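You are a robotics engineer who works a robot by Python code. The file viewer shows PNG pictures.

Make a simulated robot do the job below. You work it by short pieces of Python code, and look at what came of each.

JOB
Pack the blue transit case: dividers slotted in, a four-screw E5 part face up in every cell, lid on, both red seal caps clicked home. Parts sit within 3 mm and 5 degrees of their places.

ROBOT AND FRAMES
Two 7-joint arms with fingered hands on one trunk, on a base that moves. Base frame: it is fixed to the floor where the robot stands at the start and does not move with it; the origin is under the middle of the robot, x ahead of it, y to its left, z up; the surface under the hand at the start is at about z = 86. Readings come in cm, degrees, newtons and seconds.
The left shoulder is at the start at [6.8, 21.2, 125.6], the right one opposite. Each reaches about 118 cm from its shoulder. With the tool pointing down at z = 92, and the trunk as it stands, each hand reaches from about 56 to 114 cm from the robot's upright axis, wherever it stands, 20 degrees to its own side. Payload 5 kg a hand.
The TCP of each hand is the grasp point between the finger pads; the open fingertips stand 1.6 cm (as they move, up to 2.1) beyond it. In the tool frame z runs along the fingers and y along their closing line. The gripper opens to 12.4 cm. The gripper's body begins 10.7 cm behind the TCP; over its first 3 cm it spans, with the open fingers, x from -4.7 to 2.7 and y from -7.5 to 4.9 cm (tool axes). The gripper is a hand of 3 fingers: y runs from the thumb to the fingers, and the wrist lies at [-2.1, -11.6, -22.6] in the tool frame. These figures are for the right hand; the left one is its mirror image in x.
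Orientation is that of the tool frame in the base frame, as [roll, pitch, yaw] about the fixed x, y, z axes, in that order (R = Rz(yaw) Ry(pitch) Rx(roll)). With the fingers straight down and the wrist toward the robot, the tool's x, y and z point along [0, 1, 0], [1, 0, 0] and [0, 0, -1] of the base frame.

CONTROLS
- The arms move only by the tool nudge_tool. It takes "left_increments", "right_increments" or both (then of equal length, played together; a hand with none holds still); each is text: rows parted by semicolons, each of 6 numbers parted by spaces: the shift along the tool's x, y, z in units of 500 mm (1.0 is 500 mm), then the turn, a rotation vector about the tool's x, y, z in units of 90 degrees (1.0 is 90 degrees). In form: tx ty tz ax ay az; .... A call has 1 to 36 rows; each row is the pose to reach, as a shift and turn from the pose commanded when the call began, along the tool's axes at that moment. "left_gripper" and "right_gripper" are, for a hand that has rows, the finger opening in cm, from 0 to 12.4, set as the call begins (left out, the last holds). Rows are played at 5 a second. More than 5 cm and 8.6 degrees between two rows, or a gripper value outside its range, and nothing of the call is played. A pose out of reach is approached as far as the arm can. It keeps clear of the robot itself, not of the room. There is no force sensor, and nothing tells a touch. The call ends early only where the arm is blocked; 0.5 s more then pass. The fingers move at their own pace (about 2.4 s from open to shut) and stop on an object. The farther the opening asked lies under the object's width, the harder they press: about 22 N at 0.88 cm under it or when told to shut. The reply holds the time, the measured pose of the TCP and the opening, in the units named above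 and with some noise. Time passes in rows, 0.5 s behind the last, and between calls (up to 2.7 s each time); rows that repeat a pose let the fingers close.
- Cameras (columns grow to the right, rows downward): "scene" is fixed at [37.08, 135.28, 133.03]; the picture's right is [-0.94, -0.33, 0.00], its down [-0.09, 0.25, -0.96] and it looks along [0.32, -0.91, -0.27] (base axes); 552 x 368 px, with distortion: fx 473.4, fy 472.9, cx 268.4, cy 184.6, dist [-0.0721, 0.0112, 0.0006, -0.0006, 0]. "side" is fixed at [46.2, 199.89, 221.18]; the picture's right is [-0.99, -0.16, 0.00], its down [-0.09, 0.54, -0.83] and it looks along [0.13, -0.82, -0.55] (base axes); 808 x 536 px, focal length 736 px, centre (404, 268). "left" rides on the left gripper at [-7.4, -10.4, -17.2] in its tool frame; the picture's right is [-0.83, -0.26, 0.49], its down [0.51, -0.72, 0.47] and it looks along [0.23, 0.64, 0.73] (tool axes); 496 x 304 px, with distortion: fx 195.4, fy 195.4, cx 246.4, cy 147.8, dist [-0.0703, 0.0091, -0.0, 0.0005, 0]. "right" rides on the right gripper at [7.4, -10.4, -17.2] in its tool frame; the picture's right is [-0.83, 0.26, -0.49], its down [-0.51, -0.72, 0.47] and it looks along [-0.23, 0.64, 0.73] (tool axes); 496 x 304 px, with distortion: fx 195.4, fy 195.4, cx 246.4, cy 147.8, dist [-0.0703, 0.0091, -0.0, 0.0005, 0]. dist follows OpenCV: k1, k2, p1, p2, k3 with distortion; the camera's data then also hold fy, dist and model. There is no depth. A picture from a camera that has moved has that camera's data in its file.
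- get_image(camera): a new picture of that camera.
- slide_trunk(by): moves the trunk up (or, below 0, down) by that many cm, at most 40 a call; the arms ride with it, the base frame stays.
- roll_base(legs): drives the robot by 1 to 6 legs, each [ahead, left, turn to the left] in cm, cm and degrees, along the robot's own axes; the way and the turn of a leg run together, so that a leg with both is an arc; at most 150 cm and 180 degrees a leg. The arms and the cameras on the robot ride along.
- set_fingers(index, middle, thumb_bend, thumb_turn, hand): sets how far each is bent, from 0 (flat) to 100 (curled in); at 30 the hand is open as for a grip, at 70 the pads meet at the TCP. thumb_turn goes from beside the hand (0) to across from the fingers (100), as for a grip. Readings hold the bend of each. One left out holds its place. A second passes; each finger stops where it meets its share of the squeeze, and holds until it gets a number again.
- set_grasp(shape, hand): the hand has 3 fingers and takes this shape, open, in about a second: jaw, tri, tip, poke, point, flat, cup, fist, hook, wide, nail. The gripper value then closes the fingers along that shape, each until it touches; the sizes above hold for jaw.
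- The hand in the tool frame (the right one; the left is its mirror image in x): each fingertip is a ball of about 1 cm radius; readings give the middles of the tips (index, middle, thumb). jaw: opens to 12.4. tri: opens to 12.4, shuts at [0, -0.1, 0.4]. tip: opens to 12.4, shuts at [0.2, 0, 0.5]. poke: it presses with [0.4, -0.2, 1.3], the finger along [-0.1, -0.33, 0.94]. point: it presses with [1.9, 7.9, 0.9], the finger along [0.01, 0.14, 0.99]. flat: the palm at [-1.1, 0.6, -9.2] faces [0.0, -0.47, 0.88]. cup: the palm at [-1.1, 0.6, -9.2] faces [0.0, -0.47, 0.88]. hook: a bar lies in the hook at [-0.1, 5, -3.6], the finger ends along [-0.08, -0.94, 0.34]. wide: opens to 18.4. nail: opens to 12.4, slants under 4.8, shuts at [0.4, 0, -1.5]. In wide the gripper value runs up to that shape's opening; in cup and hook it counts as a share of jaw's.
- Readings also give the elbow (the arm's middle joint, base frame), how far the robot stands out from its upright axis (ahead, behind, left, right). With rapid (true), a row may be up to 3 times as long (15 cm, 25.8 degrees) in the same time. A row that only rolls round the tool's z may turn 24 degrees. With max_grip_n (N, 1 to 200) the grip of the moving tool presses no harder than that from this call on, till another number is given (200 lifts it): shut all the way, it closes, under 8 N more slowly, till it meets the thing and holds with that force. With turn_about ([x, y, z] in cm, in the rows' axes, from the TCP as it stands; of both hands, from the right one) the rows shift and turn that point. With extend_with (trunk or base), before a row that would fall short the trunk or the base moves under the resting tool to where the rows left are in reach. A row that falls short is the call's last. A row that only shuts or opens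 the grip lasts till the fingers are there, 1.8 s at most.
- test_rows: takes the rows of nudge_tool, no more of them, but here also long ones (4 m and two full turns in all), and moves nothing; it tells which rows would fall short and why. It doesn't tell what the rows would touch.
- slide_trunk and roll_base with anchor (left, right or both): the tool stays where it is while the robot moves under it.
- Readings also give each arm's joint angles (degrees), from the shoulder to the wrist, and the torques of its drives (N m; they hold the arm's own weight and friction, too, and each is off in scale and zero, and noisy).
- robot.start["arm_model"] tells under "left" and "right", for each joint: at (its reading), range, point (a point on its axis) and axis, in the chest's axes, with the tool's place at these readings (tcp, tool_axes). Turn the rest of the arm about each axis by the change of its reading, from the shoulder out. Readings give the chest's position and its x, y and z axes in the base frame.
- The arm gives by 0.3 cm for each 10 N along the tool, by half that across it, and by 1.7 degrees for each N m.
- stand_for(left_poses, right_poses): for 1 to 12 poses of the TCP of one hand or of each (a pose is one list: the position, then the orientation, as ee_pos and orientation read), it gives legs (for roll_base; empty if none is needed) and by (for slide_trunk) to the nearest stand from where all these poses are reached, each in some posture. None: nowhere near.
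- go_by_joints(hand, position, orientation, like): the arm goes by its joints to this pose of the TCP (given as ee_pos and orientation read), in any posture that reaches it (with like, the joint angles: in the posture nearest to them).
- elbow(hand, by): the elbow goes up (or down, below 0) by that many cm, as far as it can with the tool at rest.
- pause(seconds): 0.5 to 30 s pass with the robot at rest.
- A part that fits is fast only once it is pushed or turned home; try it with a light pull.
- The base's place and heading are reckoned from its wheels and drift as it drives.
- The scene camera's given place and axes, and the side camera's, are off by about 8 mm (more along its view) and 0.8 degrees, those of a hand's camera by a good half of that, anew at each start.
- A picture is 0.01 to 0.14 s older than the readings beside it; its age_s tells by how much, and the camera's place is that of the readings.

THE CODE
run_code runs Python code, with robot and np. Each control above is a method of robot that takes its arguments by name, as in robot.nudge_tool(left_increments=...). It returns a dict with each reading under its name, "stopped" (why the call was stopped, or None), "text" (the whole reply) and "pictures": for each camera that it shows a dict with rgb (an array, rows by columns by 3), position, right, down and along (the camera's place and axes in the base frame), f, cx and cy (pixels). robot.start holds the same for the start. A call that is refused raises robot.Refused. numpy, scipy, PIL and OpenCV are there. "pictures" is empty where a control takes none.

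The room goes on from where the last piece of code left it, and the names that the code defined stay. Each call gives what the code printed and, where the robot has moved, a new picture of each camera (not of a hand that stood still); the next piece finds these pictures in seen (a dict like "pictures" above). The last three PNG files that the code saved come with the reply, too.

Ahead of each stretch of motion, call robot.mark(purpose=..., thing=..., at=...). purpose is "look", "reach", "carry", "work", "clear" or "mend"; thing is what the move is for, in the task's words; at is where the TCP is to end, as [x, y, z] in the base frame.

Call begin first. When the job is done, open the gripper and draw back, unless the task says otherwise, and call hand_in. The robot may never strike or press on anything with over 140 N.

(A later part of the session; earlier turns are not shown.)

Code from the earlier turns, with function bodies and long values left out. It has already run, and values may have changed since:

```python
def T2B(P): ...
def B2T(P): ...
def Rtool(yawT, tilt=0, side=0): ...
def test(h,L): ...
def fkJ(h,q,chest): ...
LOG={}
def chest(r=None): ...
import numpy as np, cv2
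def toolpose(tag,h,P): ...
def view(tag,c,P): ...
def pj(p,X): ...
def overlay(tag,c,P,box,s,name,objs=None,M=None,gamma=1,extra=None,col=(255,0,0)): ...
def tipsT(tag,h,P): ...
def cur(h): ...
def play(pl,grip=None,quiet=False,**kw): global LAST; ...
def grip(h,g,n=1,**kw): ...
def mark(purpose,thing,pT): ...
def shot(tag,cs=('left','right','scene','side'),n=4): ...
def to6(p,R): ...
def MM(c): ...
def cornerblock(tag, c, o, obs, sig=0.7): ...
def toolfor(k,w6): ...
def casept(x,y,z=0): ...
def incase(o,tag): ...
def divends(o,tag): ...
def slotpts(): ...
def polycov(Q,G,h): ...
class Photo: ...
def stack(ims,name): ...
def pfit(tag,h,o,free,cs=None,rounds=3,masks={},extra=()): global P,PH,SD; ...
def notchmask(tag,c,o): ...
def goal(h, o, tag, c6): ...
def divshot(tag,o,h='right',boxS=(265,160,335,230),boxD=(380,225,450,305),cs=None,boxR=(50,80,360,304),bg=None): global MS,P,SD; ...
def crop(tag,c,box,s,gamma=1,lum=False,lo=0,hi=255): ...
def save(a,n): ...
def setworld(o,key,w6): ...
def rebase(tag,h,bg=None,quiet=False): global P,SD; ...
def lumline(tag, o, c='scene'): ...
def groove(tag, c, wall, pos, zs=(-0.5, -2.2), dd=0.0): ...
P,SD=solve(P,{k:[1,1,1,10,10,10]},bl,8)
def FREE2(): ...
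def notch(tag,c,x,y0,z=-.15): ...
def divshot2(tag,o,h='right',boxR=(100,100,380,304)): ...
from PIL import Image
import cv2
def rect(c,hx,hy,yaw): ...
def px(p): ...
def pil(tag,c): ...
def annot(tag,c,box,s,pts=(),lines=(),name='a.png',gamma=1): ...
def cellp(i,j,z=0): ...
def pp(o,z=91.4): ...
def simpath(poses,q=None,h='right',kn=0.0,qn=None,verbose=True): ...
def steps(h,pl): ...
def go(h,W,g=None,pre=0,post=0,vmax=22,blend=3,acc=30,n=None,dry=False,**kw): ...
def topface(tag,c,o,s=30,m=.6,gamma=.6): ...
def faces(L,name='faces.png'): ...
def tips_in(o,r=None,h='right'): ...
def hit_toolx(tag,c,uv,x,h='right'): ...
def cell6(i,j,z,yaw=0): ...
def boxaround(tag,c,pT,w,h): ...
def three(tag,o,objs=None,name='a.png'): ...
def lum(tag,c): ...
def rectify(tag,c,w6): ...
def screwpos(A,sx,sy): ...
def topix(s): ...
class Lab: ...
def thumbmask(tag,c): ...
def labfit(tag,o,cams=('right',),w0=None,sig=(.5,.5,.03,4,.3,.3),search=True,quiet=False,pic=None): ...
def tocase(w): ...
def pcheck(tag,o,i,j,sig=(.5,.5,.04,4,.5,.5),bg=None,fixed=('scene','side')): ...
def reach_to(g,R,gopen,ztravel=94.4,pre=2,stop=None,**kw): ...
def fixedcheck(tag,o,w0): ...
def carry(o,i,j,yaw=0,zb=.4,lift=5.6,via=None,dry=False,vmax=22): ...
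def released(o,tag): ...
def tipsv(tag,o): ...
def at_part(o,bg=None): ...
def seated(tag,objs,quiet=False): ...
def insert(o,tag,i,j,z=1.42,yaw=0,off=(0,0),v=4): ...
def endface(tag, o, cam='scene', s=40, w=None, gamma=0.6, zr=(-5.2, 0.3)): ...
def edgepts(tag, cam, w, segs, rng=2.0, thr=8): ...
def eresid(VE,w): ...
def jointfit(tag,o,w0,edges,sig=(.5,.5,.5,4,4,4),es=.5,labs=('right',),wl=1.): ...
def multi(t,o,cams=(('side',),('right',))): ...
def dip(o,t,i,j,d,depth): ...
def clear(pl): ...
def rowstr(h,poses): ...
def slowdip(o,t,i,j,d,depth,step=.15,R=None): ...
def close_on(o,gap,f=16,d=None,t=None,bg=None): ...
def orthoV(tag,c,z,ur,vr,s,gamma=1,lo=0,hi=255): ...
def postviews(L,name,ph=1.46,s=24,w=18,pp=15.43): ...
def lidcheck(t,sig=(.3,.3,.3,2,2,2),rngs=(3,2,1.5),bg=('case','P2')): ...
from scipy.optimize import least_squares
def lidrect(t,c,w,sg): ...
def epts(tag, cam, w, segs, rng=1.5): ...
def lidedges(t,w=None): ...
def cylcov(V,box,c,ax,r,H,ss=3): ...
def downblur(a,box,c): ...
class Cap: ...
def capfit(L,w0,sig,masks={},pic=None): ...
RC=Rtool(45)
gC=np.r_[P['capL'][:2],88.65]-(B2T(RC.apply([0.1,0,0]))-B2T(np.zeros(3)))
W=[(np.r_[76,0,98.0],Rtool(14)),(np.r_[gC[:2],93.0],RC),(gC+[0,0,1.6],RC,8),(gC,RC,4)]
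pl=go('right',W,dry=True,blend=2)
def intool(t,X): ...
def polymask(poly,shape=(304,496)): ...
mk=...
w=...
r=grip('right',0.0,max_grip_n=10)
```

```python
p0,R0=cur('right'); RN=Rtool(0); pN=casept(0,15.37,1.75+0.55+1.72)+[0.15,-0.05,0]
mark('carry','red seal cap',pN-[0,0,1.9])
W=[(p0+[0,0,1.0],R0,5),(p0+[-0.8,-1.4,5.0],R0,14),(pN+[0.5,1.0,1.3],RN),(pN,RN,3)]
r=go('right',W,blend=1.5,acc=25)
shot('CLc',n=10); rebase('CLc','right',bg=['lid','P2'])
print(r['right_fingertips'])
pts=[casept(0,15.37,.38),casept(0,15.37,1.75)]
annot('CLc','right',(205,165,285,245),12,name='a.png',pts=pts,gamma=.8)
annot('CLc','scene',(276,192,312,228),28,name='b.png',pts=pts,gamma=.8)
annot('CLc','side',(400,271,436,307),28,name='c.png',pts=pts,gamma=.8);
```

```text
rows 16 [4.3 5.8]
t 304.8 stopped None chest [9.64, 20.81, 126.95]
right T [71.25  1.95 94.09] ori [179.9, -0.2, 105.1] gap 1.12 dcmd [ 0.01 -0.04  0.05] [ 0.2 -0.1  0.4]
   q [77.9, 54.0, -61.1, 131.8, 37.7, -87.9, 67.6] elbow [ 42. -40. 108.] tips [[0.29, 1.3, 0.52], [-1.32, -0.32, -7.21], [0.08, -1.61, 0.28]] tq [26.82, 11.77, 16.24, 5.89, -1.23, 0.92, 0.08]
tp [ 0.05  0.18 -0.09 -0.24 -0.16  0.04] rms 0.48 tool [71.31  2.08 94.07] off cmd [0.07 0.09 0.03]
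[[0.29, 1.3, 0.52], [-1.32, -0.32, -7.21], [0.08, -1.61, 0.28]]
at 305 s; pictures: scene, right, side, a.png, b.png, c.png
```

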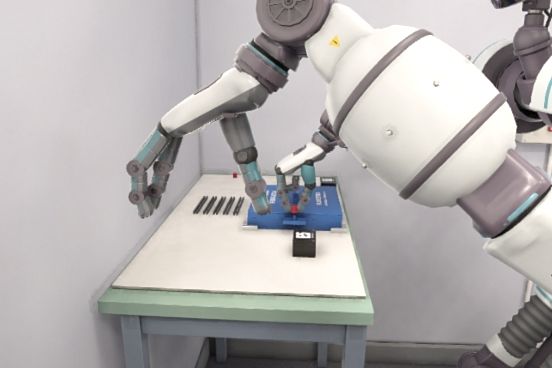

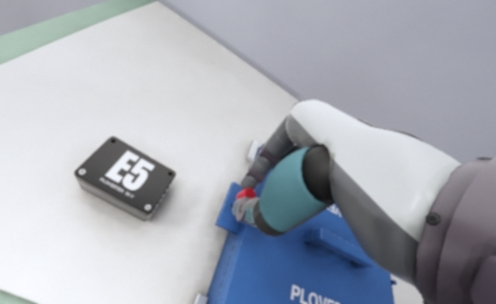

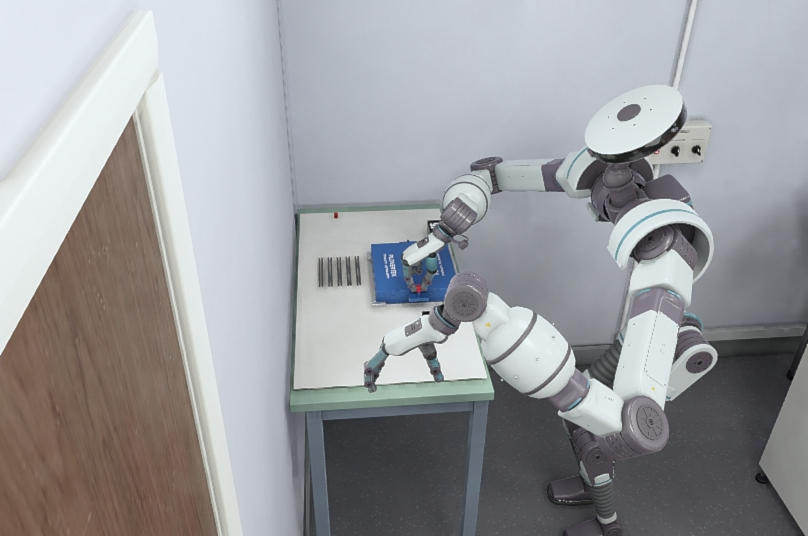

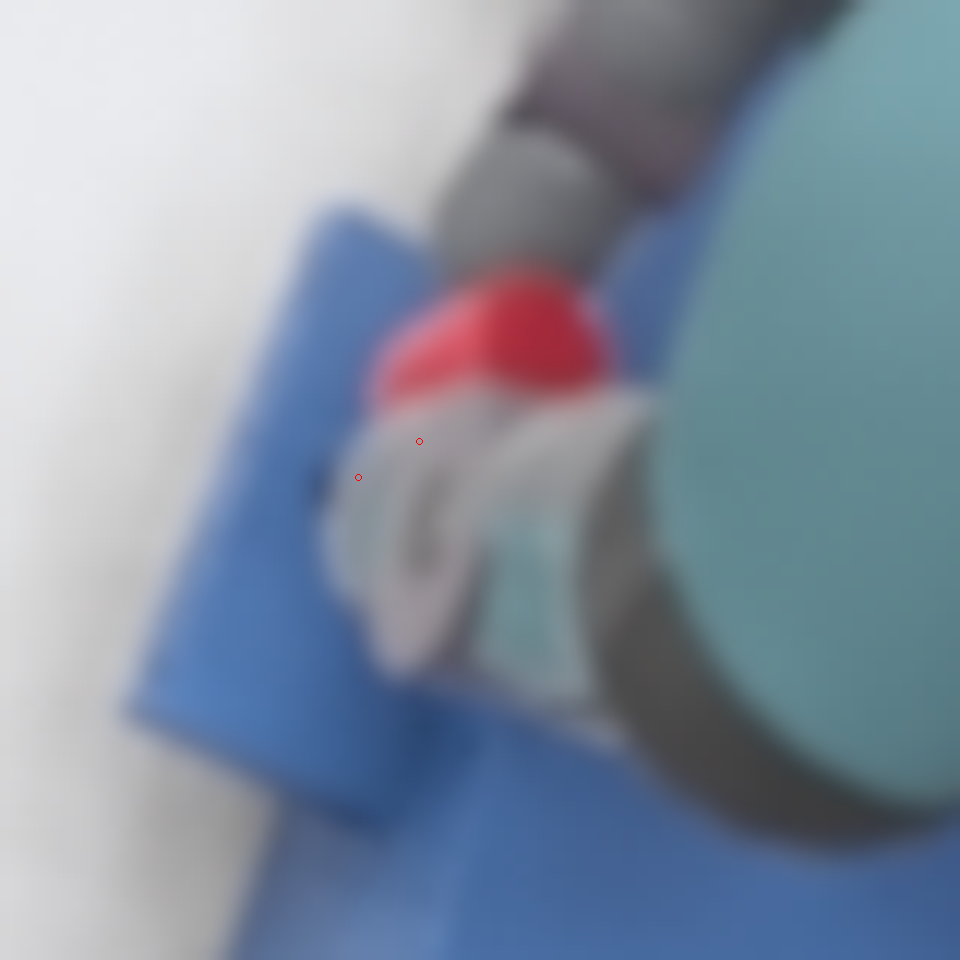

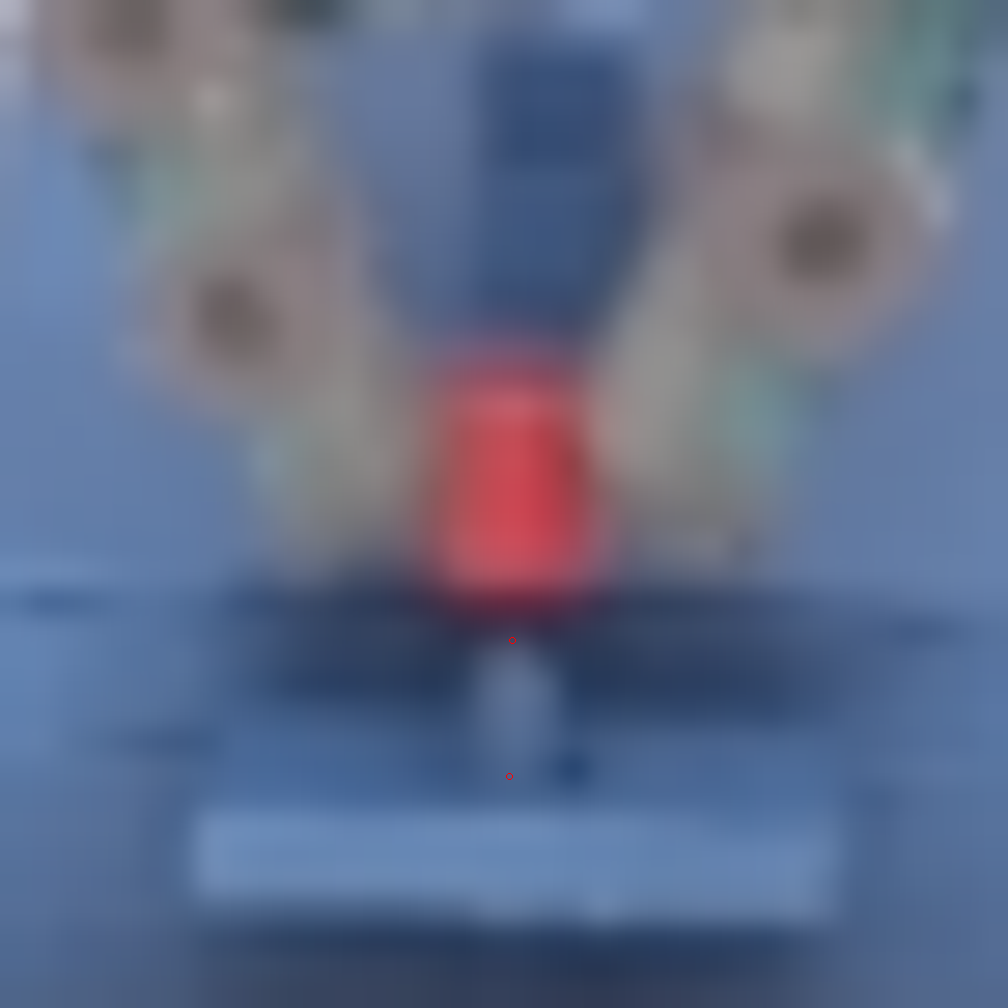

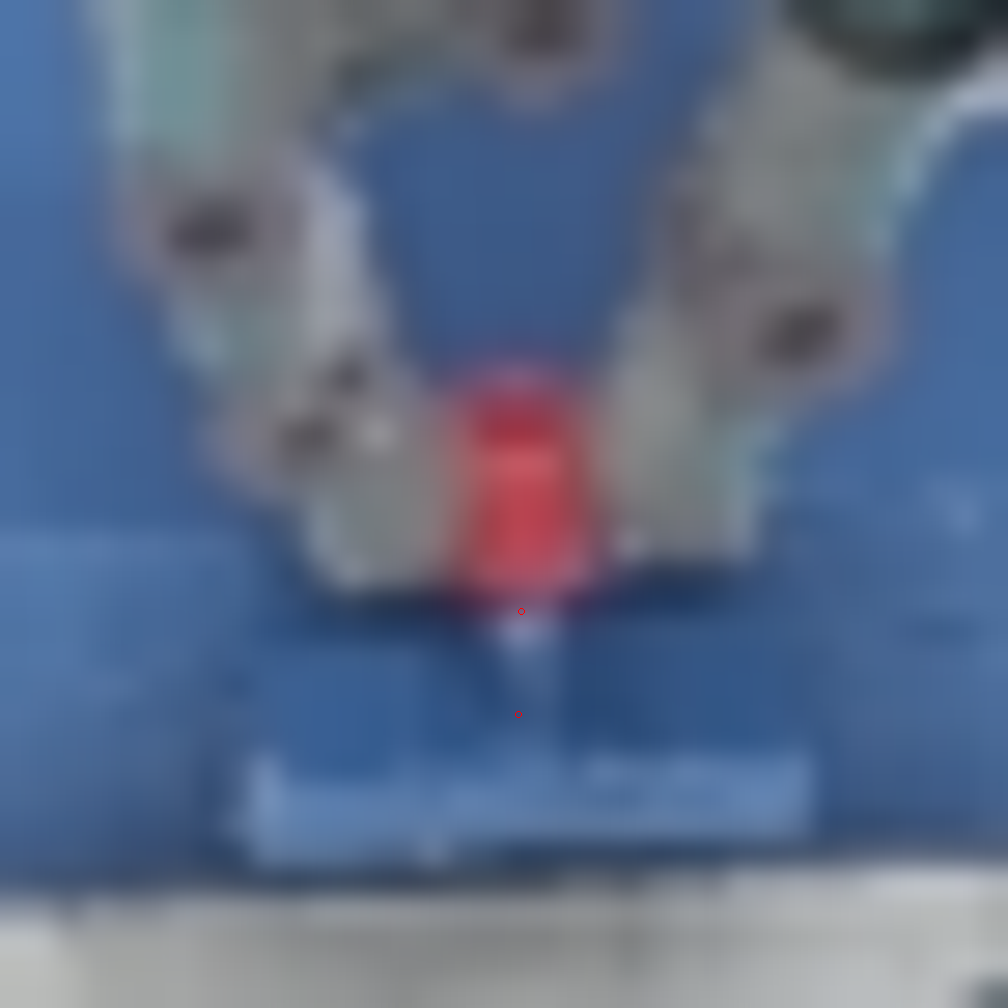

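```python
class CapR(Cap):
    def __init__(s,t,c,w,mask=None,pad=2):
        Cap.__init__(s,t,c,w,mask,pad); cw=np.array([1,-.9,-.1],np.float32); s.I1=s.I@cw; s.B1=s.B@cw
    def res(s,w):
        a,tp=s.al(w); a,tp=a[s.m],tp[s.m]; sd=a-tp; y=s.I1[s.m]-(1-a)*s.B1[s.m]
        D=np.c_[tp,sd,sd*s.x,sd*s.y]; lam=np.diag([.3,.3,.2,.2]); co=np.linalg.solve(D.T@D+lam,D.T@y+lam@np.array([120,110,0,0])); s.co=co
        s.r=y-D@co; return s.r*1.7
    def pic(s,w):
        s.res(w); r=np.zeros(s.I1.shape); r[s.m]=s.r; f=lambda a:cv2.resize(np.clip(a,0,255).astype(np.uint8),(320,320),interpolation=cv2.INTER_NEAREST)
        return np.vstack([f(s.I),f(np.dstack([128+r*3-30*(~s.m)]*3))])
def capfit(L,w0,sig,masks={},pic=None,cls=CapR):
    w0=np.array(w0,float); sig=np.array(sig,float); w=w0.copy()
    for it in range(3):
        Cs=[cls(t,c,w,mask=masks.get((t,c))) for t,c in L]
        f=lambda x:np.r_[np.concatenate([C.res(w0+x*sig)/25 for C in Cs]),x]; st=np.array([.01,.01,.01,.4,.4,.01,.01])/sig
        def jac(x): f0=f(x); return np.array([(f(x+np.eye(7)[i]*st[i])-f0)/st[i] for i in range(7)]).T
        r=least_squares(f,(w-w0)/sig,jac=jac,max_nfev=8,loss='soft_l1'); w=w0+r.x*sig
    print(w.round(2),'sd',(np.sqrt(np.diag(np.linalg.inv(r.jac.T@r.jac)))*sig).round(2),'rms',[round(float(C.res(w).std()),1) for C in Cs])
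    if pic: Image.fromarray(np.hstack([C.pic(w) for C in Cs])).save(pic)
    return w
w=capfit([('CLg','right')],[89.09,33.46,86.85,0,0,.75,1.7],[.3,.3,.02,.01,.01,.05,.1],masks={('CLg','right'):mk}); print('CLg in tool',intool('CLg',w[:3]))
MK=polymask([(228,199),(237,197.5),(246,195),(252,196),(262,194),(262,180),(280,180),(280,240),(228,240)])
w=capfit([('CLk','right')],[89.09,33.46,86.85,0,0,.76,1.68],[.3,.3,.02,3,3,.01,.02],masks={('CLk','right'):MK}); print('CLk in tool',intool('CLk',w[:3]))
for bg in(['lid'],['lid','P2']):
    P['tp:CLc:right']=np.zeros(6); rebase('CLc','right',bg=bg)
    w=capfit([('CLc','right'),('CLc','scene'),('CLc','side')],np.r_[casept(0,15.37,2.3),0,0,.76,1.68],[.3,.3,.3,4,4,.01,.02],masks={('CLc','right'):MK},pic='b.png'); print('rel post',w[:3]-casept(0,15.37,0),'in tool',intool('CLc',w[:3]))
w=capfit([('CLc','scene'),('CLc','side')],np.r_[casept(0,15.37,2.3),0,0,.76,1.68],[.3,.3,.3,4,4,.01,.02]); print('fixed only',w[:3]-casept(0,15.37,0))
overlay('CLc','right',P,(60,110,420,304),4,'a.png',objs=['lid','P2','case']);
```

```text
[89.07 33.43 86.85 -0.    0.    0.73  1.65] sd [0.04 0.01 0.02 0.01 0.01 0.01 0.07] rms [7.0]
CLg in tool [ 0.02 -0.12  1.72]
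[89.17 33.46 86.85  0.17  1.39  0.76  1.68] sd [0.06 0.06 0.02 2.75 2.34 0.01 0.02] rms [6.1]
CLk in tool [-0.03 -0.01  1.76]
tp [-0.    0.   -0.01  0.01  0.    0.  ] rms 0.11 tool [71.26  1.91 94.15] off cmd [ 0.02 -0.09  0.11]
[71.23  1.98 92.44  0.66 -1.65  0.76  1.75] sd [0.04 0.03 0.03 1.6  1.43 0.01 0.04] rms [6.6, 8.1, 7.8]
rel post [ 0.14 -0.07  2.42] in tool [ 0.06 -0.03  1.71]
tp [ 0.05  0.18 -0.09 -0.24 -0.16  0.04] rms 0.48 tool [71.31  2.08 94.07] off cmd [0.07 0.09 0.03]
[71.14  2.22 92.57  2.32 -1.8   0.75  1.72] sd [0.03 0.03 0.03 1.64 1.56 0.01 0.04] rms [6.2, 9.0, 8.2]
rel post [0.05 0.18 2.55] in tool [ 0.14 -0.18  1.5 ]
[71.26  1.93 92.47 -1.66  1.94  0.75  1.69] sd [0.05 0.13 0.06 1.97 3.85 0.01 0.02] rms [8.2, 7.6]
fixed only [ 0.16 -0.11  2.45]
at 305 s; pictures: b.png, a.png
```

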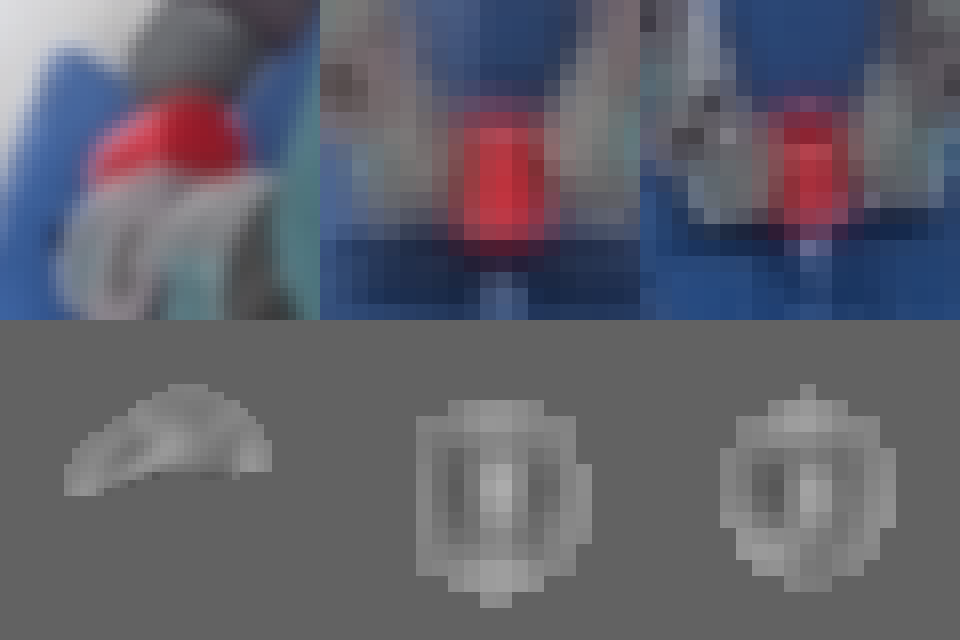

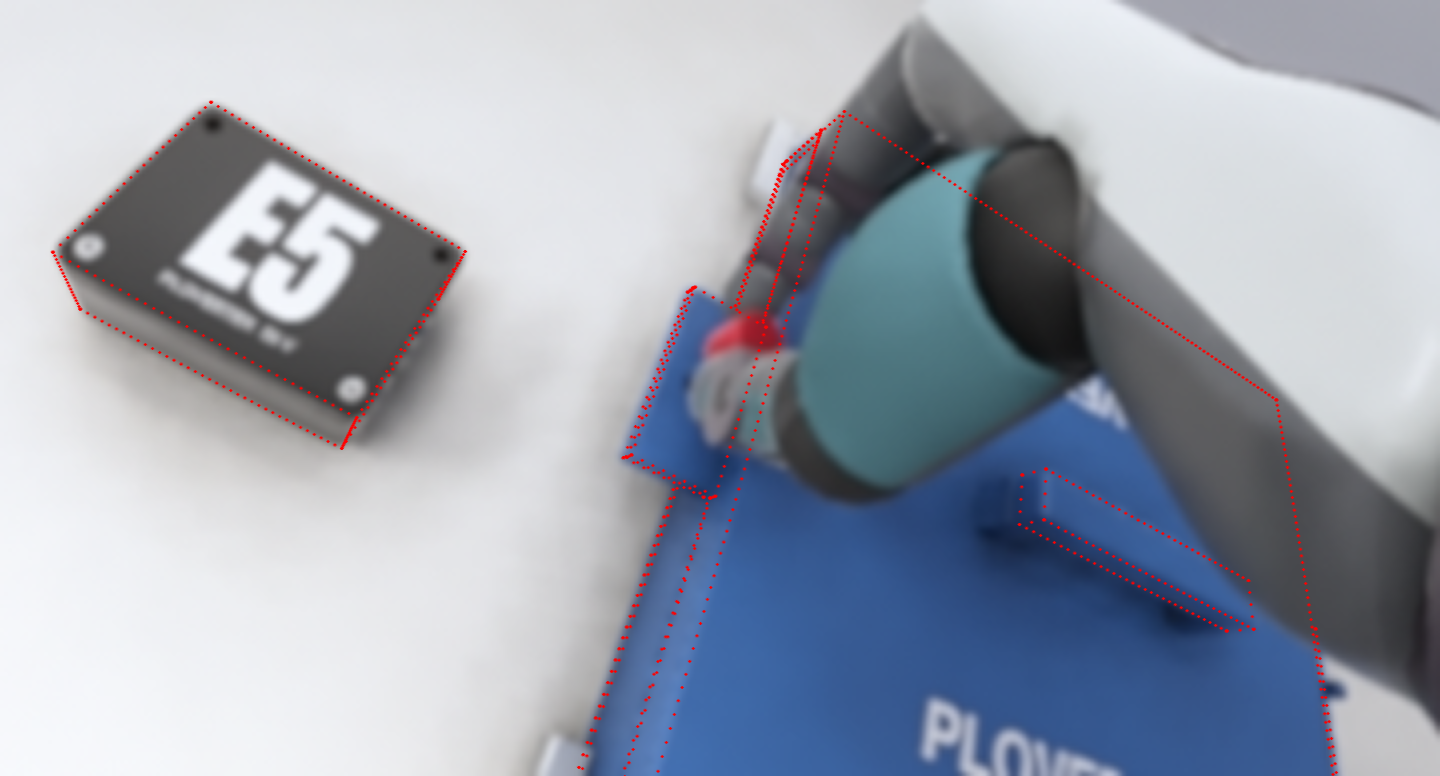

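```python
P['tp:CLc:right']=np.zeros(6); rebase('CLc','right',bg=['lid'])
np.set_printoptions(linewidth=200,suppress=True)
def dump(t,c,X,rx=6,ry=(7,8)):
    V=view(t,c,P); uv=pj(V,X); x,y=np.round(uv).astype(int); I=V['f32'][y-ry[0]:y+ry[1],x-rx:x+rx+1]
    print(c,'uv',uv,'cols',np.arange(x-rx,x+rx+1)); 
    for j,row in enumerate(I): print(y-ry[0]+j,' '.join('%4d'%v for v in row[:,0]-row[:,1]),' | ',' '.join('%4d'%v for v in row[:,1]))
for c in('scene','side'):
    print([pj(view('CLc',c,P),casept(0,15.37,z)).round(2) for z in(.38,1.75,2.4,4.1)]); dump('CLc',c,casept(0,15.37,2.4),ry=(9,9))
```

```text
tp [-0.    0.   -0.01  0.01  0.    0.  ] rms 0.11 tool [71.26  1.91 94.15] off cmd [ 0.02 -0.09  0.11]
[array([293.7 , 219.24]), array([293.81, 214.38]), array([293.86, 212.06]), array([293.99, 205.97])]
scene uv [293.86 212.06] cols [288 289 290 291 292 293 294 295 296 297 298 299 300]
203    5    0   -6   -8   -6   -3   -3   -5   -6   -6   -2    1    3  |   109  102   87   79   72   63   59   56   55   73  107  118  115
204    6    2    2    8   19   27   28   22   12    4    1    1    1  |   112  102   92   82   75   68   64   62   64   88  115  123  122
205    4    4   10   28   50   66   69   59   39   18    6    2    0  |   115  103   92   78   66   61   58   56   67   98  118  125  122
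206    3    5   16   40   73   97  104   92   63   29    9    2   -2  |   119  107   96   81   70   70   71   63   73  105  119  123  119
207    1    5   17   44   82  113  124  110   74   33   10    2   -2  |   117  110  100   81   63   58   56   47   62  105  121  120  114
208    0    5   17   45   86  120  133  119   80   36   11    2    0  |   113  113   99   77   62   56   54   45   48   91  112  115  109
209    1    5   18   48   90  124  138  125   87   41   12    3    0  |   107  106   91   70   61   54   51   44   48   74   94  102  103
210    0    4   19   52   94  127  140  129   93   45   13    2    0  |    97   93   83   67   61   55   52   45   49   72   83   91   93
211   -3    0   17   50   90  120  132  121   87   41    9   -2   -3  |    85   79   72   63   65   60   57   51   54   72   76   89   95
212   -8   -4    8   36   68   92  100   91   62   26    1   -7   -8  |    64   58   53   50   60   59   56   52   57   62   66   73   78
213  -12  -10   -2   13   33   47   51   44   27    6   -7  -12  -12  |    46   42   37   33   32   29   28   29   34   37   44   47   49
214  -13  -12   -9   -4    3    8    9    6    0   -7  -12  -14  -14  |    47   47   45   38   31   34   37   31   36   41   48   51   52
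215  -14  -14  -13  -11  -10  -10  -11  -12  -12  -13  -14  -14  -14  |    46   46   44   39   42   62   73   52   40   40   43   47   47
216  -17  -16  -16  -15  -15  -17  -18  -18  -17  -16  -16  -16  -16  |    46   45   43   40   49   77   90   75   43   40   42   44   44
217  -22  -21  -20  -19  -19  -20  -22  -22  -20  -19  -20  -19  -20  |    62   60   57   53   59   80   90   77   53   53   55   55   54
218  -27  -26  -24  -23  -22  -22  -23  -23  -23  -23  -24  -24  -24  |    77   74   69   65   65   78   86   76   63   69   73   76   76
219  -30  -29  -27  -26  -25  -24  -24  -25  -25  -25  -26  -27  -27  |    79   77   73   67   66   75   79   67   52   71   79   83   81
220  -31  -31  -30  -29  -28  -28  -28  -28  -28  -28  -29  -29  -29  |    85   83   82   79   77   80   82   80   76   82   85   85   85
[array([418.01, 296.  ]), array([418.11, 292.33]), array([418.15, 290.58]), array([418.28, 285.97])]
side uv [418.15 290.58] cols [412 413 414 415 416 417 418 419 420 421 422 423 424]
282   -4   -7  -15  -21  -23  -21  -20  -20  -20  -16   -9   -3    1  |   126  102   67   64   66   66   64   65   64   67   92   98   87
283   -1   -3  -10  -14  -11   -4   -1   -4   -8   -9   -6   -3    0  |    96   92   69   61   61   61   59   59   60   69   95  104   97
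284    1    0   -3    0   15   30   36   29   14    2   -2   -2   -1  |    67   91   89   64   61   62   69   61   61   80  110  113  102
285    2    1    3   16   44   69   78   67   42   15    1   -3   -4  |    92  102   95   81   64   47   45   48   63   87  112  118  110
286    2    2    5   23   57   90  103   92   60   23    2   -3   -7  |    96  123  100   86   70   42   36   42   63   91  111  114  108
287    0    0    3   19   54   93  113  103   68   27    3   -4   -8  |    93  101   99   94   79   65   66   65   59   91  109  107  103
288   -5   -4    0   14   49   92  118  110   73   30    5   -3   -7  |    99  104  102   97   79   58   53   51   54   78  100  101  100
289   -9   -6   -1   14   50   94  119  114   78   33    6   -2   -4  |   103  102  104   98   72   48   48   46   51   64   87   93   97
290   -8   -5    0   17   52   92  115  107   73   31    4   -4   -6  |   106  101  101   93   64   49   53   52   61   62   96   83   86
291   -9   -6   -2   13   43   74   88   80   51   17   -3  -10  -12  |   108   94   85   67   50   56   58   63   68   52   50   43   45
292  -14  -12   -9    0   18   34   39   33   17   -2  -14  -18  -20  |    53   43   37   31   28   39   59   63   38   37   38   40   41
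293  -23  -22  -19  -15   -8   -3   -3   -6  -12  -18  -22  -25  -26  |    51   46   44   41   37   59  103   85   50   50   55   60   63
294  -30  -30  -28  -26  -23  -22  -23  -24  -24  -25  -26  -27  -29  |    71   69   69   57   50   55   80   75   55   54   57   61   65
295  -33  -33  -32  -30  -27  -26  -26  -26  -26  -26  -27  -28  -30  |    73   73   73   63   58   53   67   71   55   54   57   62   65
296  -35  -34  -34  -32  -30  -28  -27  -27  -27  -27  -27  -29  -30  |    74   71   72   65   64   58   63   66   53   54   55   62   66
297  -35  -35  -33  -33  -32  -31  -31  -30  -29  -28  -29  -29  -30  |    73   71   74   66   64   71   77   75   61   64   60   63   70
298  -35  -34  -34  -34  -33  -34  -33  -32  -31  -30  -30  -31  -32  |    74   76   86   83   83   84   93   93   83   97   92   92  103
299  -34  -33  -33  -33  -33  -33  -33  -32  -31  -30  -30  -31  -32  |   102   99  100   97  106  104  101   96   92   89   88   98   98
at 305 s; pictures: none, as the robot has not moved
```

```python
def downblur(a,box,c): return cv2.GaussianBlur(cv2.resize(a,(box[2]-box[0],box[3]-box[1]),interpolation=cv2.INTER_AREA),(0,0),{'right':1.45,'left':1.2,'scene':1.1,'side':1.05}[c])
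def _res(s,w):
    a,tp=s.al(w); a,tp=a[s.m],tp[s.m]; sd=a-tp; y=s.I1[s.m]-(1-a)*s.B1[s.m]
    D=np.c_[tp,sd]; lam=np.diag([.3,.3]); co=np.linalg.solve(D.T@D+lam,D.T@y+lam@np.array([130,130])); s.co=co
    s.r=y-D@co; return s.r*1.7
CapR.res=_res
def capcheck(t,sg,z,mask=None,cams=('right','scene','side'),bg=('lid',)):
    P['tp:%s:right'%t]=np.zeros(6); rebase(t,'right',bg=list(bg))
    w=capfit([(t,c) for c in cams],np.r_[casept(0,sg*15.37,z),0,0,.74,1.72],[.3,.3,.3,5,5,.01,.02],masks={(t,'right'):MK if mask is None else mask}); print('rel post',(w[:3]-casept(0,sg*15.37,0)).round(2),'in tool',intool(t,w[:3]).round(2)); return w
capcheck('CLc',1,2.4)
def capviews(t,sg=1):
    pts=[casept(0,sg*15.37,.38),casept(0,sg*15.37,1.75)]; ims=[np.array(annot(t,'right',(215,170,275,230),9,name=None,pts=pts,gamma=.8))]
    for c in('scene','side'):
        x,y=pj(view(t,c,P),casept(0,sg*15.37,2.2)).astype(int); ims.append(np.array(annot(t,c,(x-13,y-14,x+14,y+13),20,name=None,pts=pts,gamma=.8)))
    return np.hstack(ims)
p0,R0=cur('right'); d=np.array([0.03,0.05,0])
r=play({'right':[(T2B(p0+d-[0,0,z]),R0) for z in(.15,.35,.55,.7,.85,1.0,1.1)]})
shot('CLd',n=8); capcheck('CLd',1,1.35); print(r['right_fingertips'])
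Image.fromarray(np.vstack([capviews('CLc'),capviews('CLd')])).save('a.png')
```

```text
tp [-0.    0.   -0.01  0.01  0.    0.  ] rms 0.11 tool [71.26  1.91 94.15] off cmd [ 0.02 -0.09  0.11]
[71.11  2.02 92.47  1.02  0.64  0.75  1.91] sd [0.03 0.02 0.03 1.57 1.1  0.01 0.05] rms [11.0, 10.9, 11.1]
rel post [ 0.02 -0.02  2.45] in tool [ 0.11 -0.15  1.68]
t 306.5 stopped None chest [9.8, 20.8, 126.83]
right T [71.24  2.12 93.12] ori [-180.0, -0.1, 105.0] gap 1.12 dcmd [-0.03  0.08  0.18] [0.1 0.  0.3]
   q [77.9, 54.2, -62.6, 131.6, 36.7, -87.1, 68.3] elbow [ 42. -40. 108.] tips [[0.29, 1.3, 0.52], [-1.32, -0.32, -7.21], [0.08, -1.61, 0.28]] tq [27.23, 11.09, 16.78, 6.26, -1.13, 0.94, 0.1]
tp [ 0.   -0.01  0.02 -0.05  0.    0.  ] rms 0.02 tool [71.19  2.13 93.03] off cmd [-0.08  0.08  0.09]
[71.01  2.19 91.39  2.02  2.4   0.75  1.89] sd [0.03 0.03 0.03 1.58 1.06 0.01 0.05] rms [12.2, 11.6, 11.0]
rel post [-0.09  0.15  1.37] in tool [ 0.06 -0.18  1.64]
[[0.29, 1.3, 0.52], [-1.32, -0.32, -7.21], [0.08, -1.61, 0.28]]
at 307 s; pictures: scene, right, side, a.png
```

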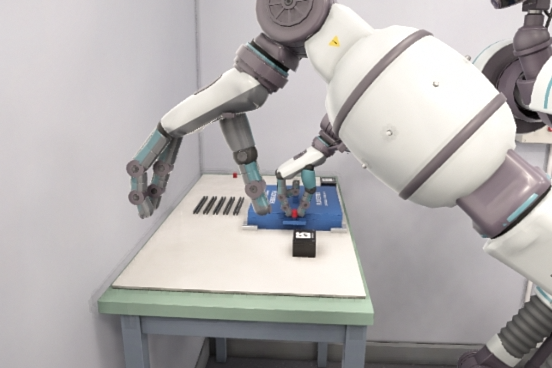

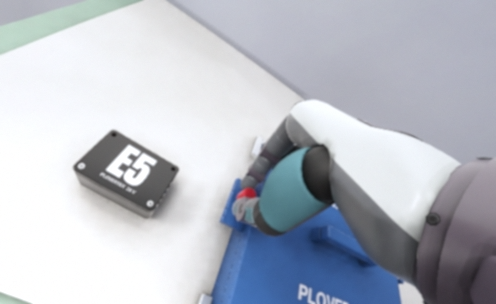

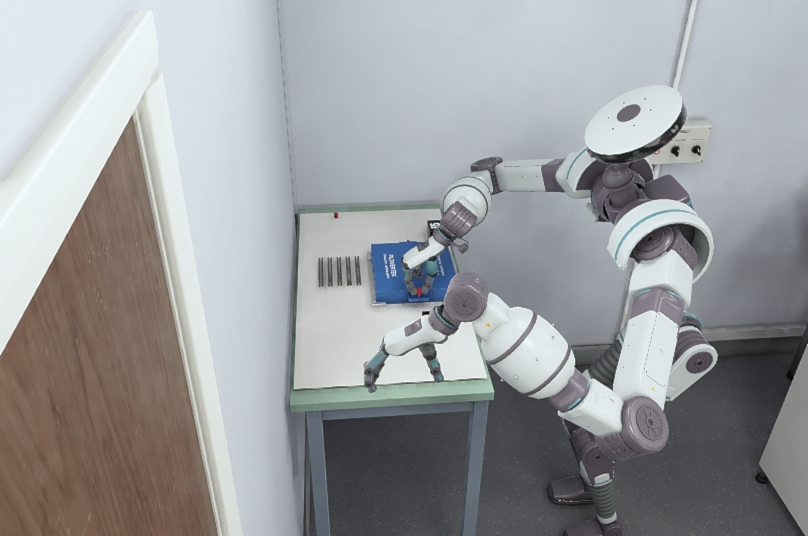

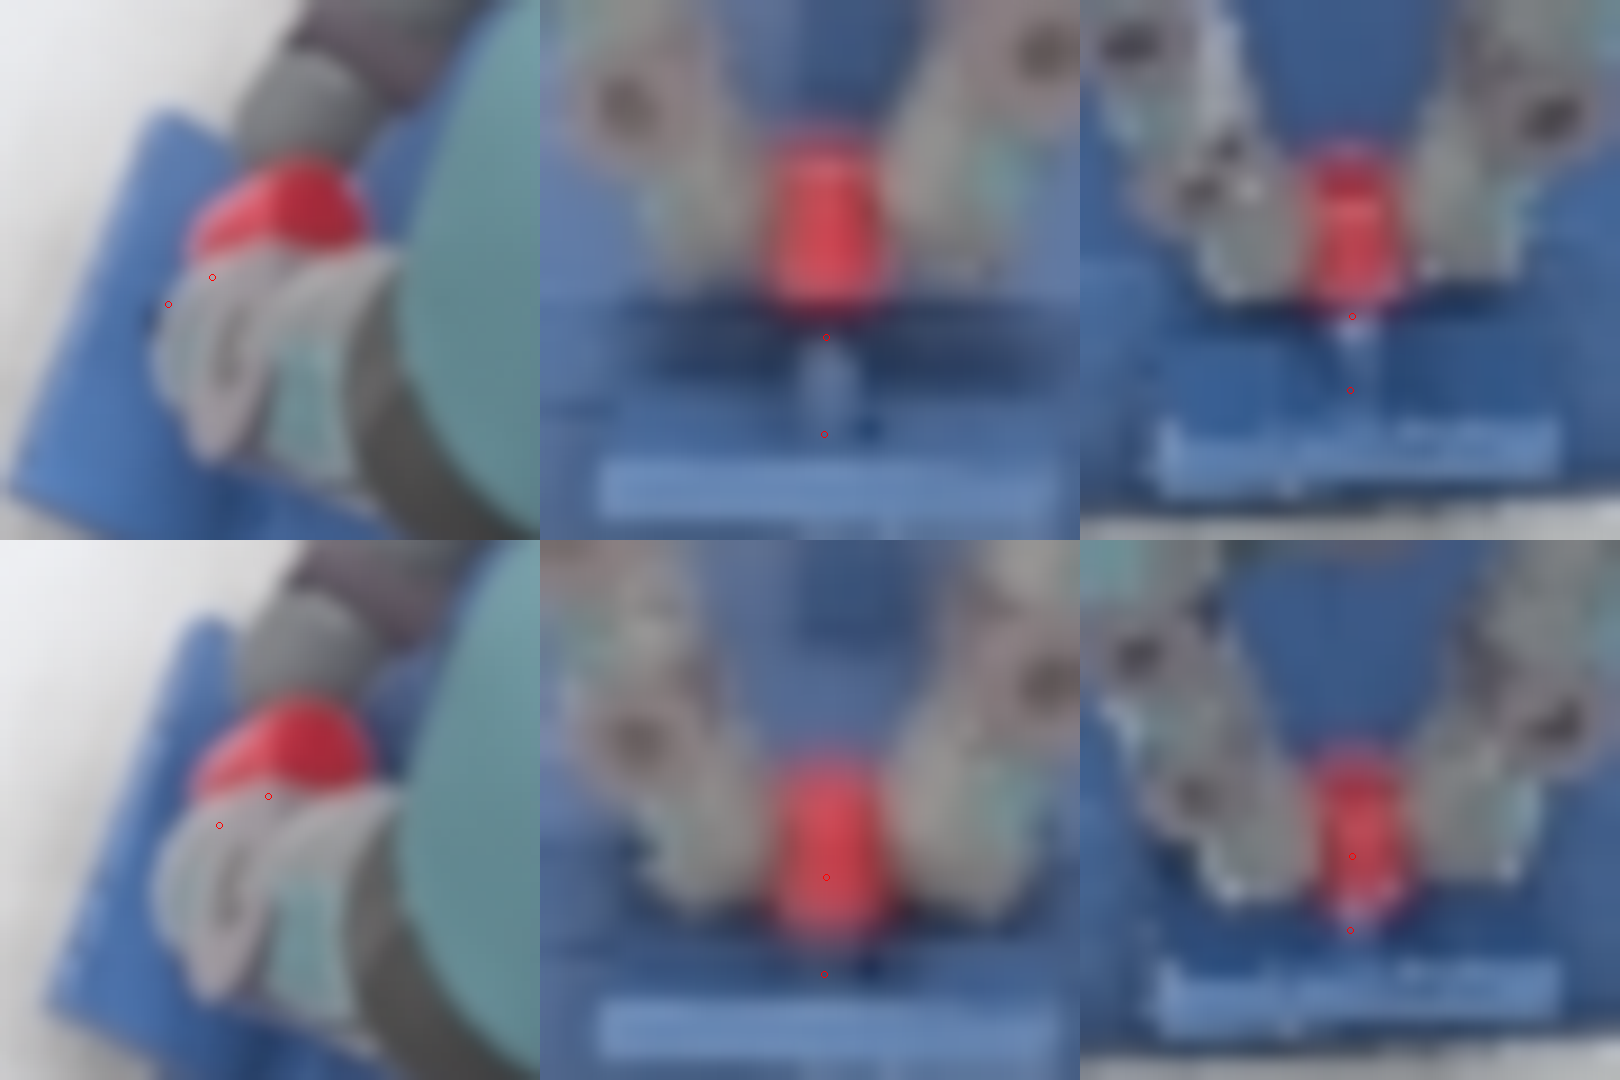

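```python
p0,R0=cur('right'); d=np.array([0.04,-0.06,0])
mark('work','red seal cap',p0-[0,0,1.0])
r=play({'right':[(T2B(p0+d-[0,0,z]),R0) for z in(.2,.4,.6,.8,1.0,1.2,1.4,1.6)]},{'right':0.0},max_grip_n=15)
shot('CLe',n=8); capcheck('CLe',1,.4); print(r['right_fingertips'],r['right_bend'])
Image.fromarray(np.vstack([capviews('CLd'),capviews('CLe')])).save('a.png')
def jac_force(r,r0):
    q=np.array(r['right_joint angles']); p,R,J,ax=fkJ('right',q,chest(r)); return p,J,ax
print([np.shape(x) for x in fkJ('right',np.array(r['right_joint angles']),chest(r))])
```

```text
t 308.3 stopped None chest [9.65, 20.68, 126.81]
right T [71.16  2.05 92.07] ori [179.6, -0.3, 105.0] gap 1.03 dcmd [-0.15  0.07  0.73] [ 0.3 -0.4  0.3]
   q [76.7, 54.2, -62.8, 131.2, 35.2, -85.8, 68.4] elbow [ 42. -40. 108.] tips [[0.34, 1.14, 0.54], [-1.32, -0.32, -7.21], [-0.05, -1.65, 0.26]] tq [19.43, 11.22, 9.2, 3.48, 0.36, 0.64, -0.04]
Traceback (most recent call last):
  File "code196", line 4, in <module>
    shot('CLe',n=8); capcheck('CLe',1,.4); print(r['right_fingertips'],r['right_bend'])
                     ~~~~~~~~^^^^^^^^^^^^
  File "code195", line 8, in capcheck
    P['tp:%s:right'%t]=np.zeros(6); rebase(t,'right',bg=list(bg))
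                                    ~~~~~~^^^^^^^^^^^^^^^^^^^^^^^
  File "code33", line 14, in rebase
    m=measure(tag,h,P,bg or [o for o in OBJS if '@' not in (STATE[tag].get(o) or '')],rng=rg); P,SD=solve(P,{tpk:[.05]*3+[.1]*3},[eblock(m)],4)
                                                                                                                                  ~~~~~~^^^
TypeError: 'NoneType' object is not subscriptable
at 308 s; pictures: scene, right, side
```

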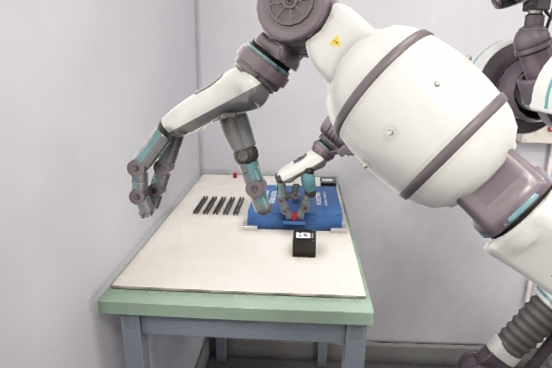

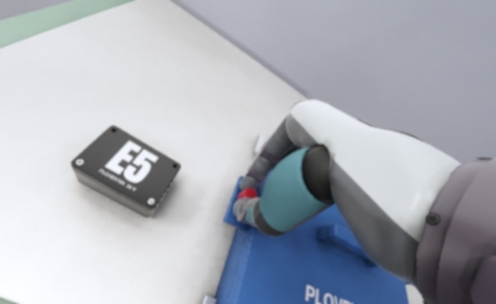

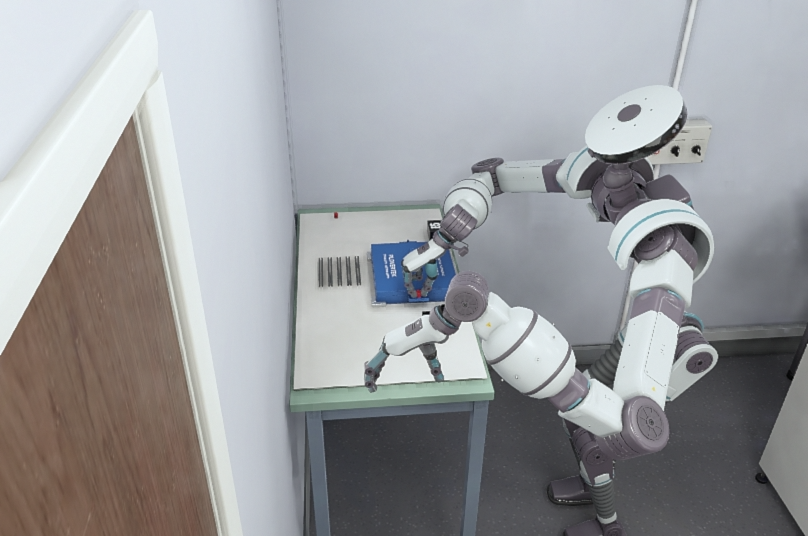

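```python
def capcheck(t,sg,z,mask=None,cams=('right','scene','side'),bg=None):
    P['tp:%s:right'%t]=np.zeros(6)
    if bg: rebase(t,'right',bg=list(bg))
    w=capfit([(t,c) for c in cams],np.r_[casept(0,sg*15.37,z),0,0,.74,1.75],[.3,.3,.3,5,5,.01,.02],masks={(t,'right'):MK if mask is None else mask}); print('rel post',(w[:3]-casept(0,sg*15.37,0)).round(2),'in tool',intool(t,w[:3]).round(2),'tool',toolpose(t,'right',P)[0]); return w
capcheck('CLe',1,.4)
Image.fromarray(np.vstack([capviews('CLd'),capviews('CLe')])).save('a.png')
def tq(t): return np.mean([LOG[t][c]['read']['right_joint torques'] for c in LOG[t]],0)
def force(t,t0):
    rd=next(iter(LOG[t].values()))['read']; q=np.array(rd['right_joint angles']); ch=chest(rd); p0=fkJ('right',q,ch)[0]
    J=np.array([(B2T(fkJ('right',q+np.eye(7)[i]*.01,ch)[0])-B2T(p0))/np.radians(.01)/100 for i in range(7)])
    d=tq(t)-tq(t0); wt=1/np.array([1.2,1.2,.8,.5,.2,.2,.1]); F=np.linalg.lstsq(J*wt[:,None],d*wt,rcond=None)[0]; print('force by hand',F.round(1),'res',(d-J@F).round(1))
force('CLe','CLd'); force('CLd','CLc')
dump('CLe','scene',casept(0,15.37,1.2),ry=(7,8))
```

```text
[70.99  2.01 90.51  3.39  4.07  0.75  1.89] sd [0.03 0.03 0.03 1.85 1.1  0.01 0.05] rms [13.4, 12.7, 11.1]
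rel post [-0.1  -0.03  0.49] in tool [-0.05 -0.22  1.55] tool [71.2   2.06 92.07]
force by hand [  1.3   2.1 -15.9] res [ 0.4  0.9 -0.5  0.1 -0.   0.1 -0. ]
force by hand [-0.7  0.2  1. ] res [ 0.1 -0.5  0.3 -0.1  0.  -0.   0. ]
scene uv [293.77 216.34] cols [288 289 290 291 292 293 294 295 296 297 298 299 300]
209    3   -4  -14  -19  -21  -21  -21  -20  -19  -15   -9   -2    3  |    88   96   89   88   88   89   87   86   84   84   93  103  109
210    5   -2   -9  -13  -13  -12  -12  -12  -12   -9   -5    0    3  |    93   99   92   85   84   85   84   82   81   90  108  111  111
211    5    0   -2    0    6   13   14   13    6    1    0    1    2  |   103  105   97   83   79   78   77   76   79   98  112  117  116
212    5    3    6   17   36   51   57   51   35   16    4    2    1  |   111  106   96   85   75   67   65   66   75  102  114  121  121
213    4    4   11   31   60   86   95   87   61   29    8    2   -1  |   115  109  100   86   70   54   50   50   62   96  114  122  117
214    2    3   12   34   70  103  118  108   75   34   10    2   -2  |   118  113  106   92   76   68   70   61   64  102  118  122  116
215    0    3   10   32   70  108  126  115   79   36   10    2   -2  |   113  117  109   93   69   56   53   49   61   98  117  118  111
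216    0    3   10   30   68  108  128  117   80   37   11    2    0  |   109  113  107   88   63   51   48   43   52   81  103  110  107
217    0    3   10   31   70  109  128  119   84   40   12    2    0  |   104  104   96   78   59   52   49   42   43   65   86   97  101
218    0    2   10   32   69  105  123  114   82   40   11    0    0  |    92   86   81   64   49   52   50   43   41   59   67   78   85
219   -5   -3    4   23   53   82   96   89   62   27    2   -6   -7  |    68   56   62   43   43   55   54   47   40   41   48   67   78
220  -15  -14  -10    1   19   37   46   40   23    2  -11  -16  -16  |    56   49   49   45   46   52   50   47   48   50   54   57   56
221  -26  -25  -24  -20  -13   -5   -2   -4  -12  -20  -25  -26  -26  |   104  102  104  105  104  101   94   92   98  100   95   93   85
222  -31  -31  -31  -30  -29  -27  -26  -27  -29  -31  -31  -31  -31  |   112  111  111  110  110  108  107  107  111  111  111  112  111
223  -29  -29  -30  -30  -30  -30  -30  -30  -31  -32  -32  -32  -32  |   110  113  111  111  111  110  110  110  112  112  112  113  113
at 308 s; pictures: a.png
```

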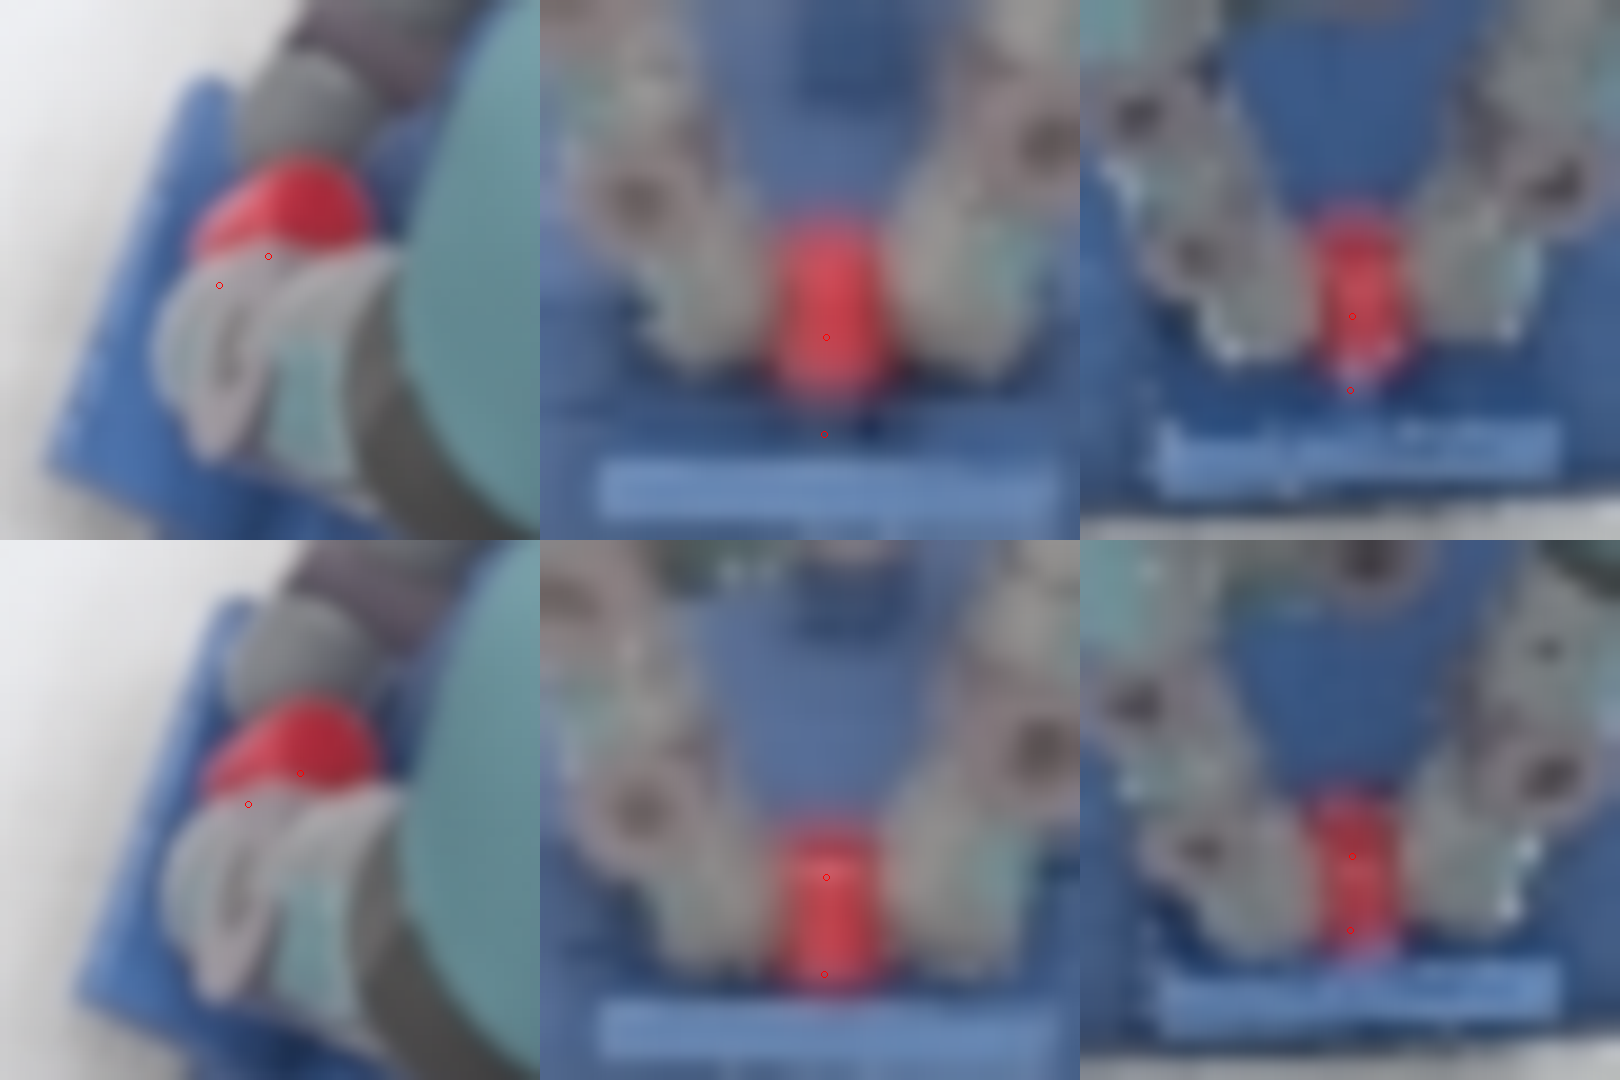

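```python
def capz(t,sg=1,c='scene',z0=1.2):
    V=view(t,c,P); uv=pj(V,casept(0,sg*15.37,z0)); x,y=np.round(uv).astype(int); I=V['f32'][y-9:y+10,x-4:x+5]; Rr=I[...,0]-I[...,1]
    col=Rr[:,3:6].mean(1); k=col.argmax(); pk=np.sort(col)[-4:].mean(); ys=np.arange(y-9,y+10)
    tp=np.interp((pk+col[:2].mean())/2,np.maximum.accumulate(col[:k+1]),ys[:k+1]); bt=np.interp((pk+col[-2:].mean())/2,np.maximum.accumulate(col[k:][::-1]),ys[k:][::-1])
    wgt=np.maximum(Rr-30,0); print(t,c,'top',tp.round(2),'bottom',bt.round(2),'x',((wgt.sum(0)@np.arange(x-4,x+5))/wgt.sum()).round(2))
p0,R0=cur('right')
r=play({'right':[(T2B(p0-[0,0,z]),R0) for z in(.2,.35)]})
shot('CLf',n=8); force('CLf','CLd')
for t in('CLe','CLf'):
    for c in('scene','side'): capz(t,1,c)
Image.fromarray(np.vstack([capviews('CLe'),capviews('CLf')])).save('a.png')
```

```text
t 308.9 stopped None chest [9.45, 20.75, 126.92]
right T [71.16  2.04 92.06] ori [179.4, -0.4, 104.8] gap 1.04 dcmd [-0.15  0.06  1.07] [ 0.4 -0.6  0.1]
   q [76.6, 54.2, -62.8, 131.2, 35.1, -85.7, 68.5] elbow [ 42. -40. 108.] tips [[0.34, 1.14, 0.54], [-1.32, -0.32, -7.21], [-0.05, -1.65, 0.26]] tq [15.25, 10.22, 6.01, 2.02, 0.95, 0.38, -0.18]
force by hand [  2.1   2.7 -23.2] res [ 0.  -0.  -0.4  0.1 -0.1  0.1 -0.1]
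CLe scene top 211.84 bottom 219.87 x 294.11
CLe side top 289.29 bottom 296.83 x 418.32
CLf scene top 211.76 bottom 219.91 x 294.11
CLf side top 289.34 bottom 296.78 x 418.4
at 309 s; pictures: scene, side, a.png
```

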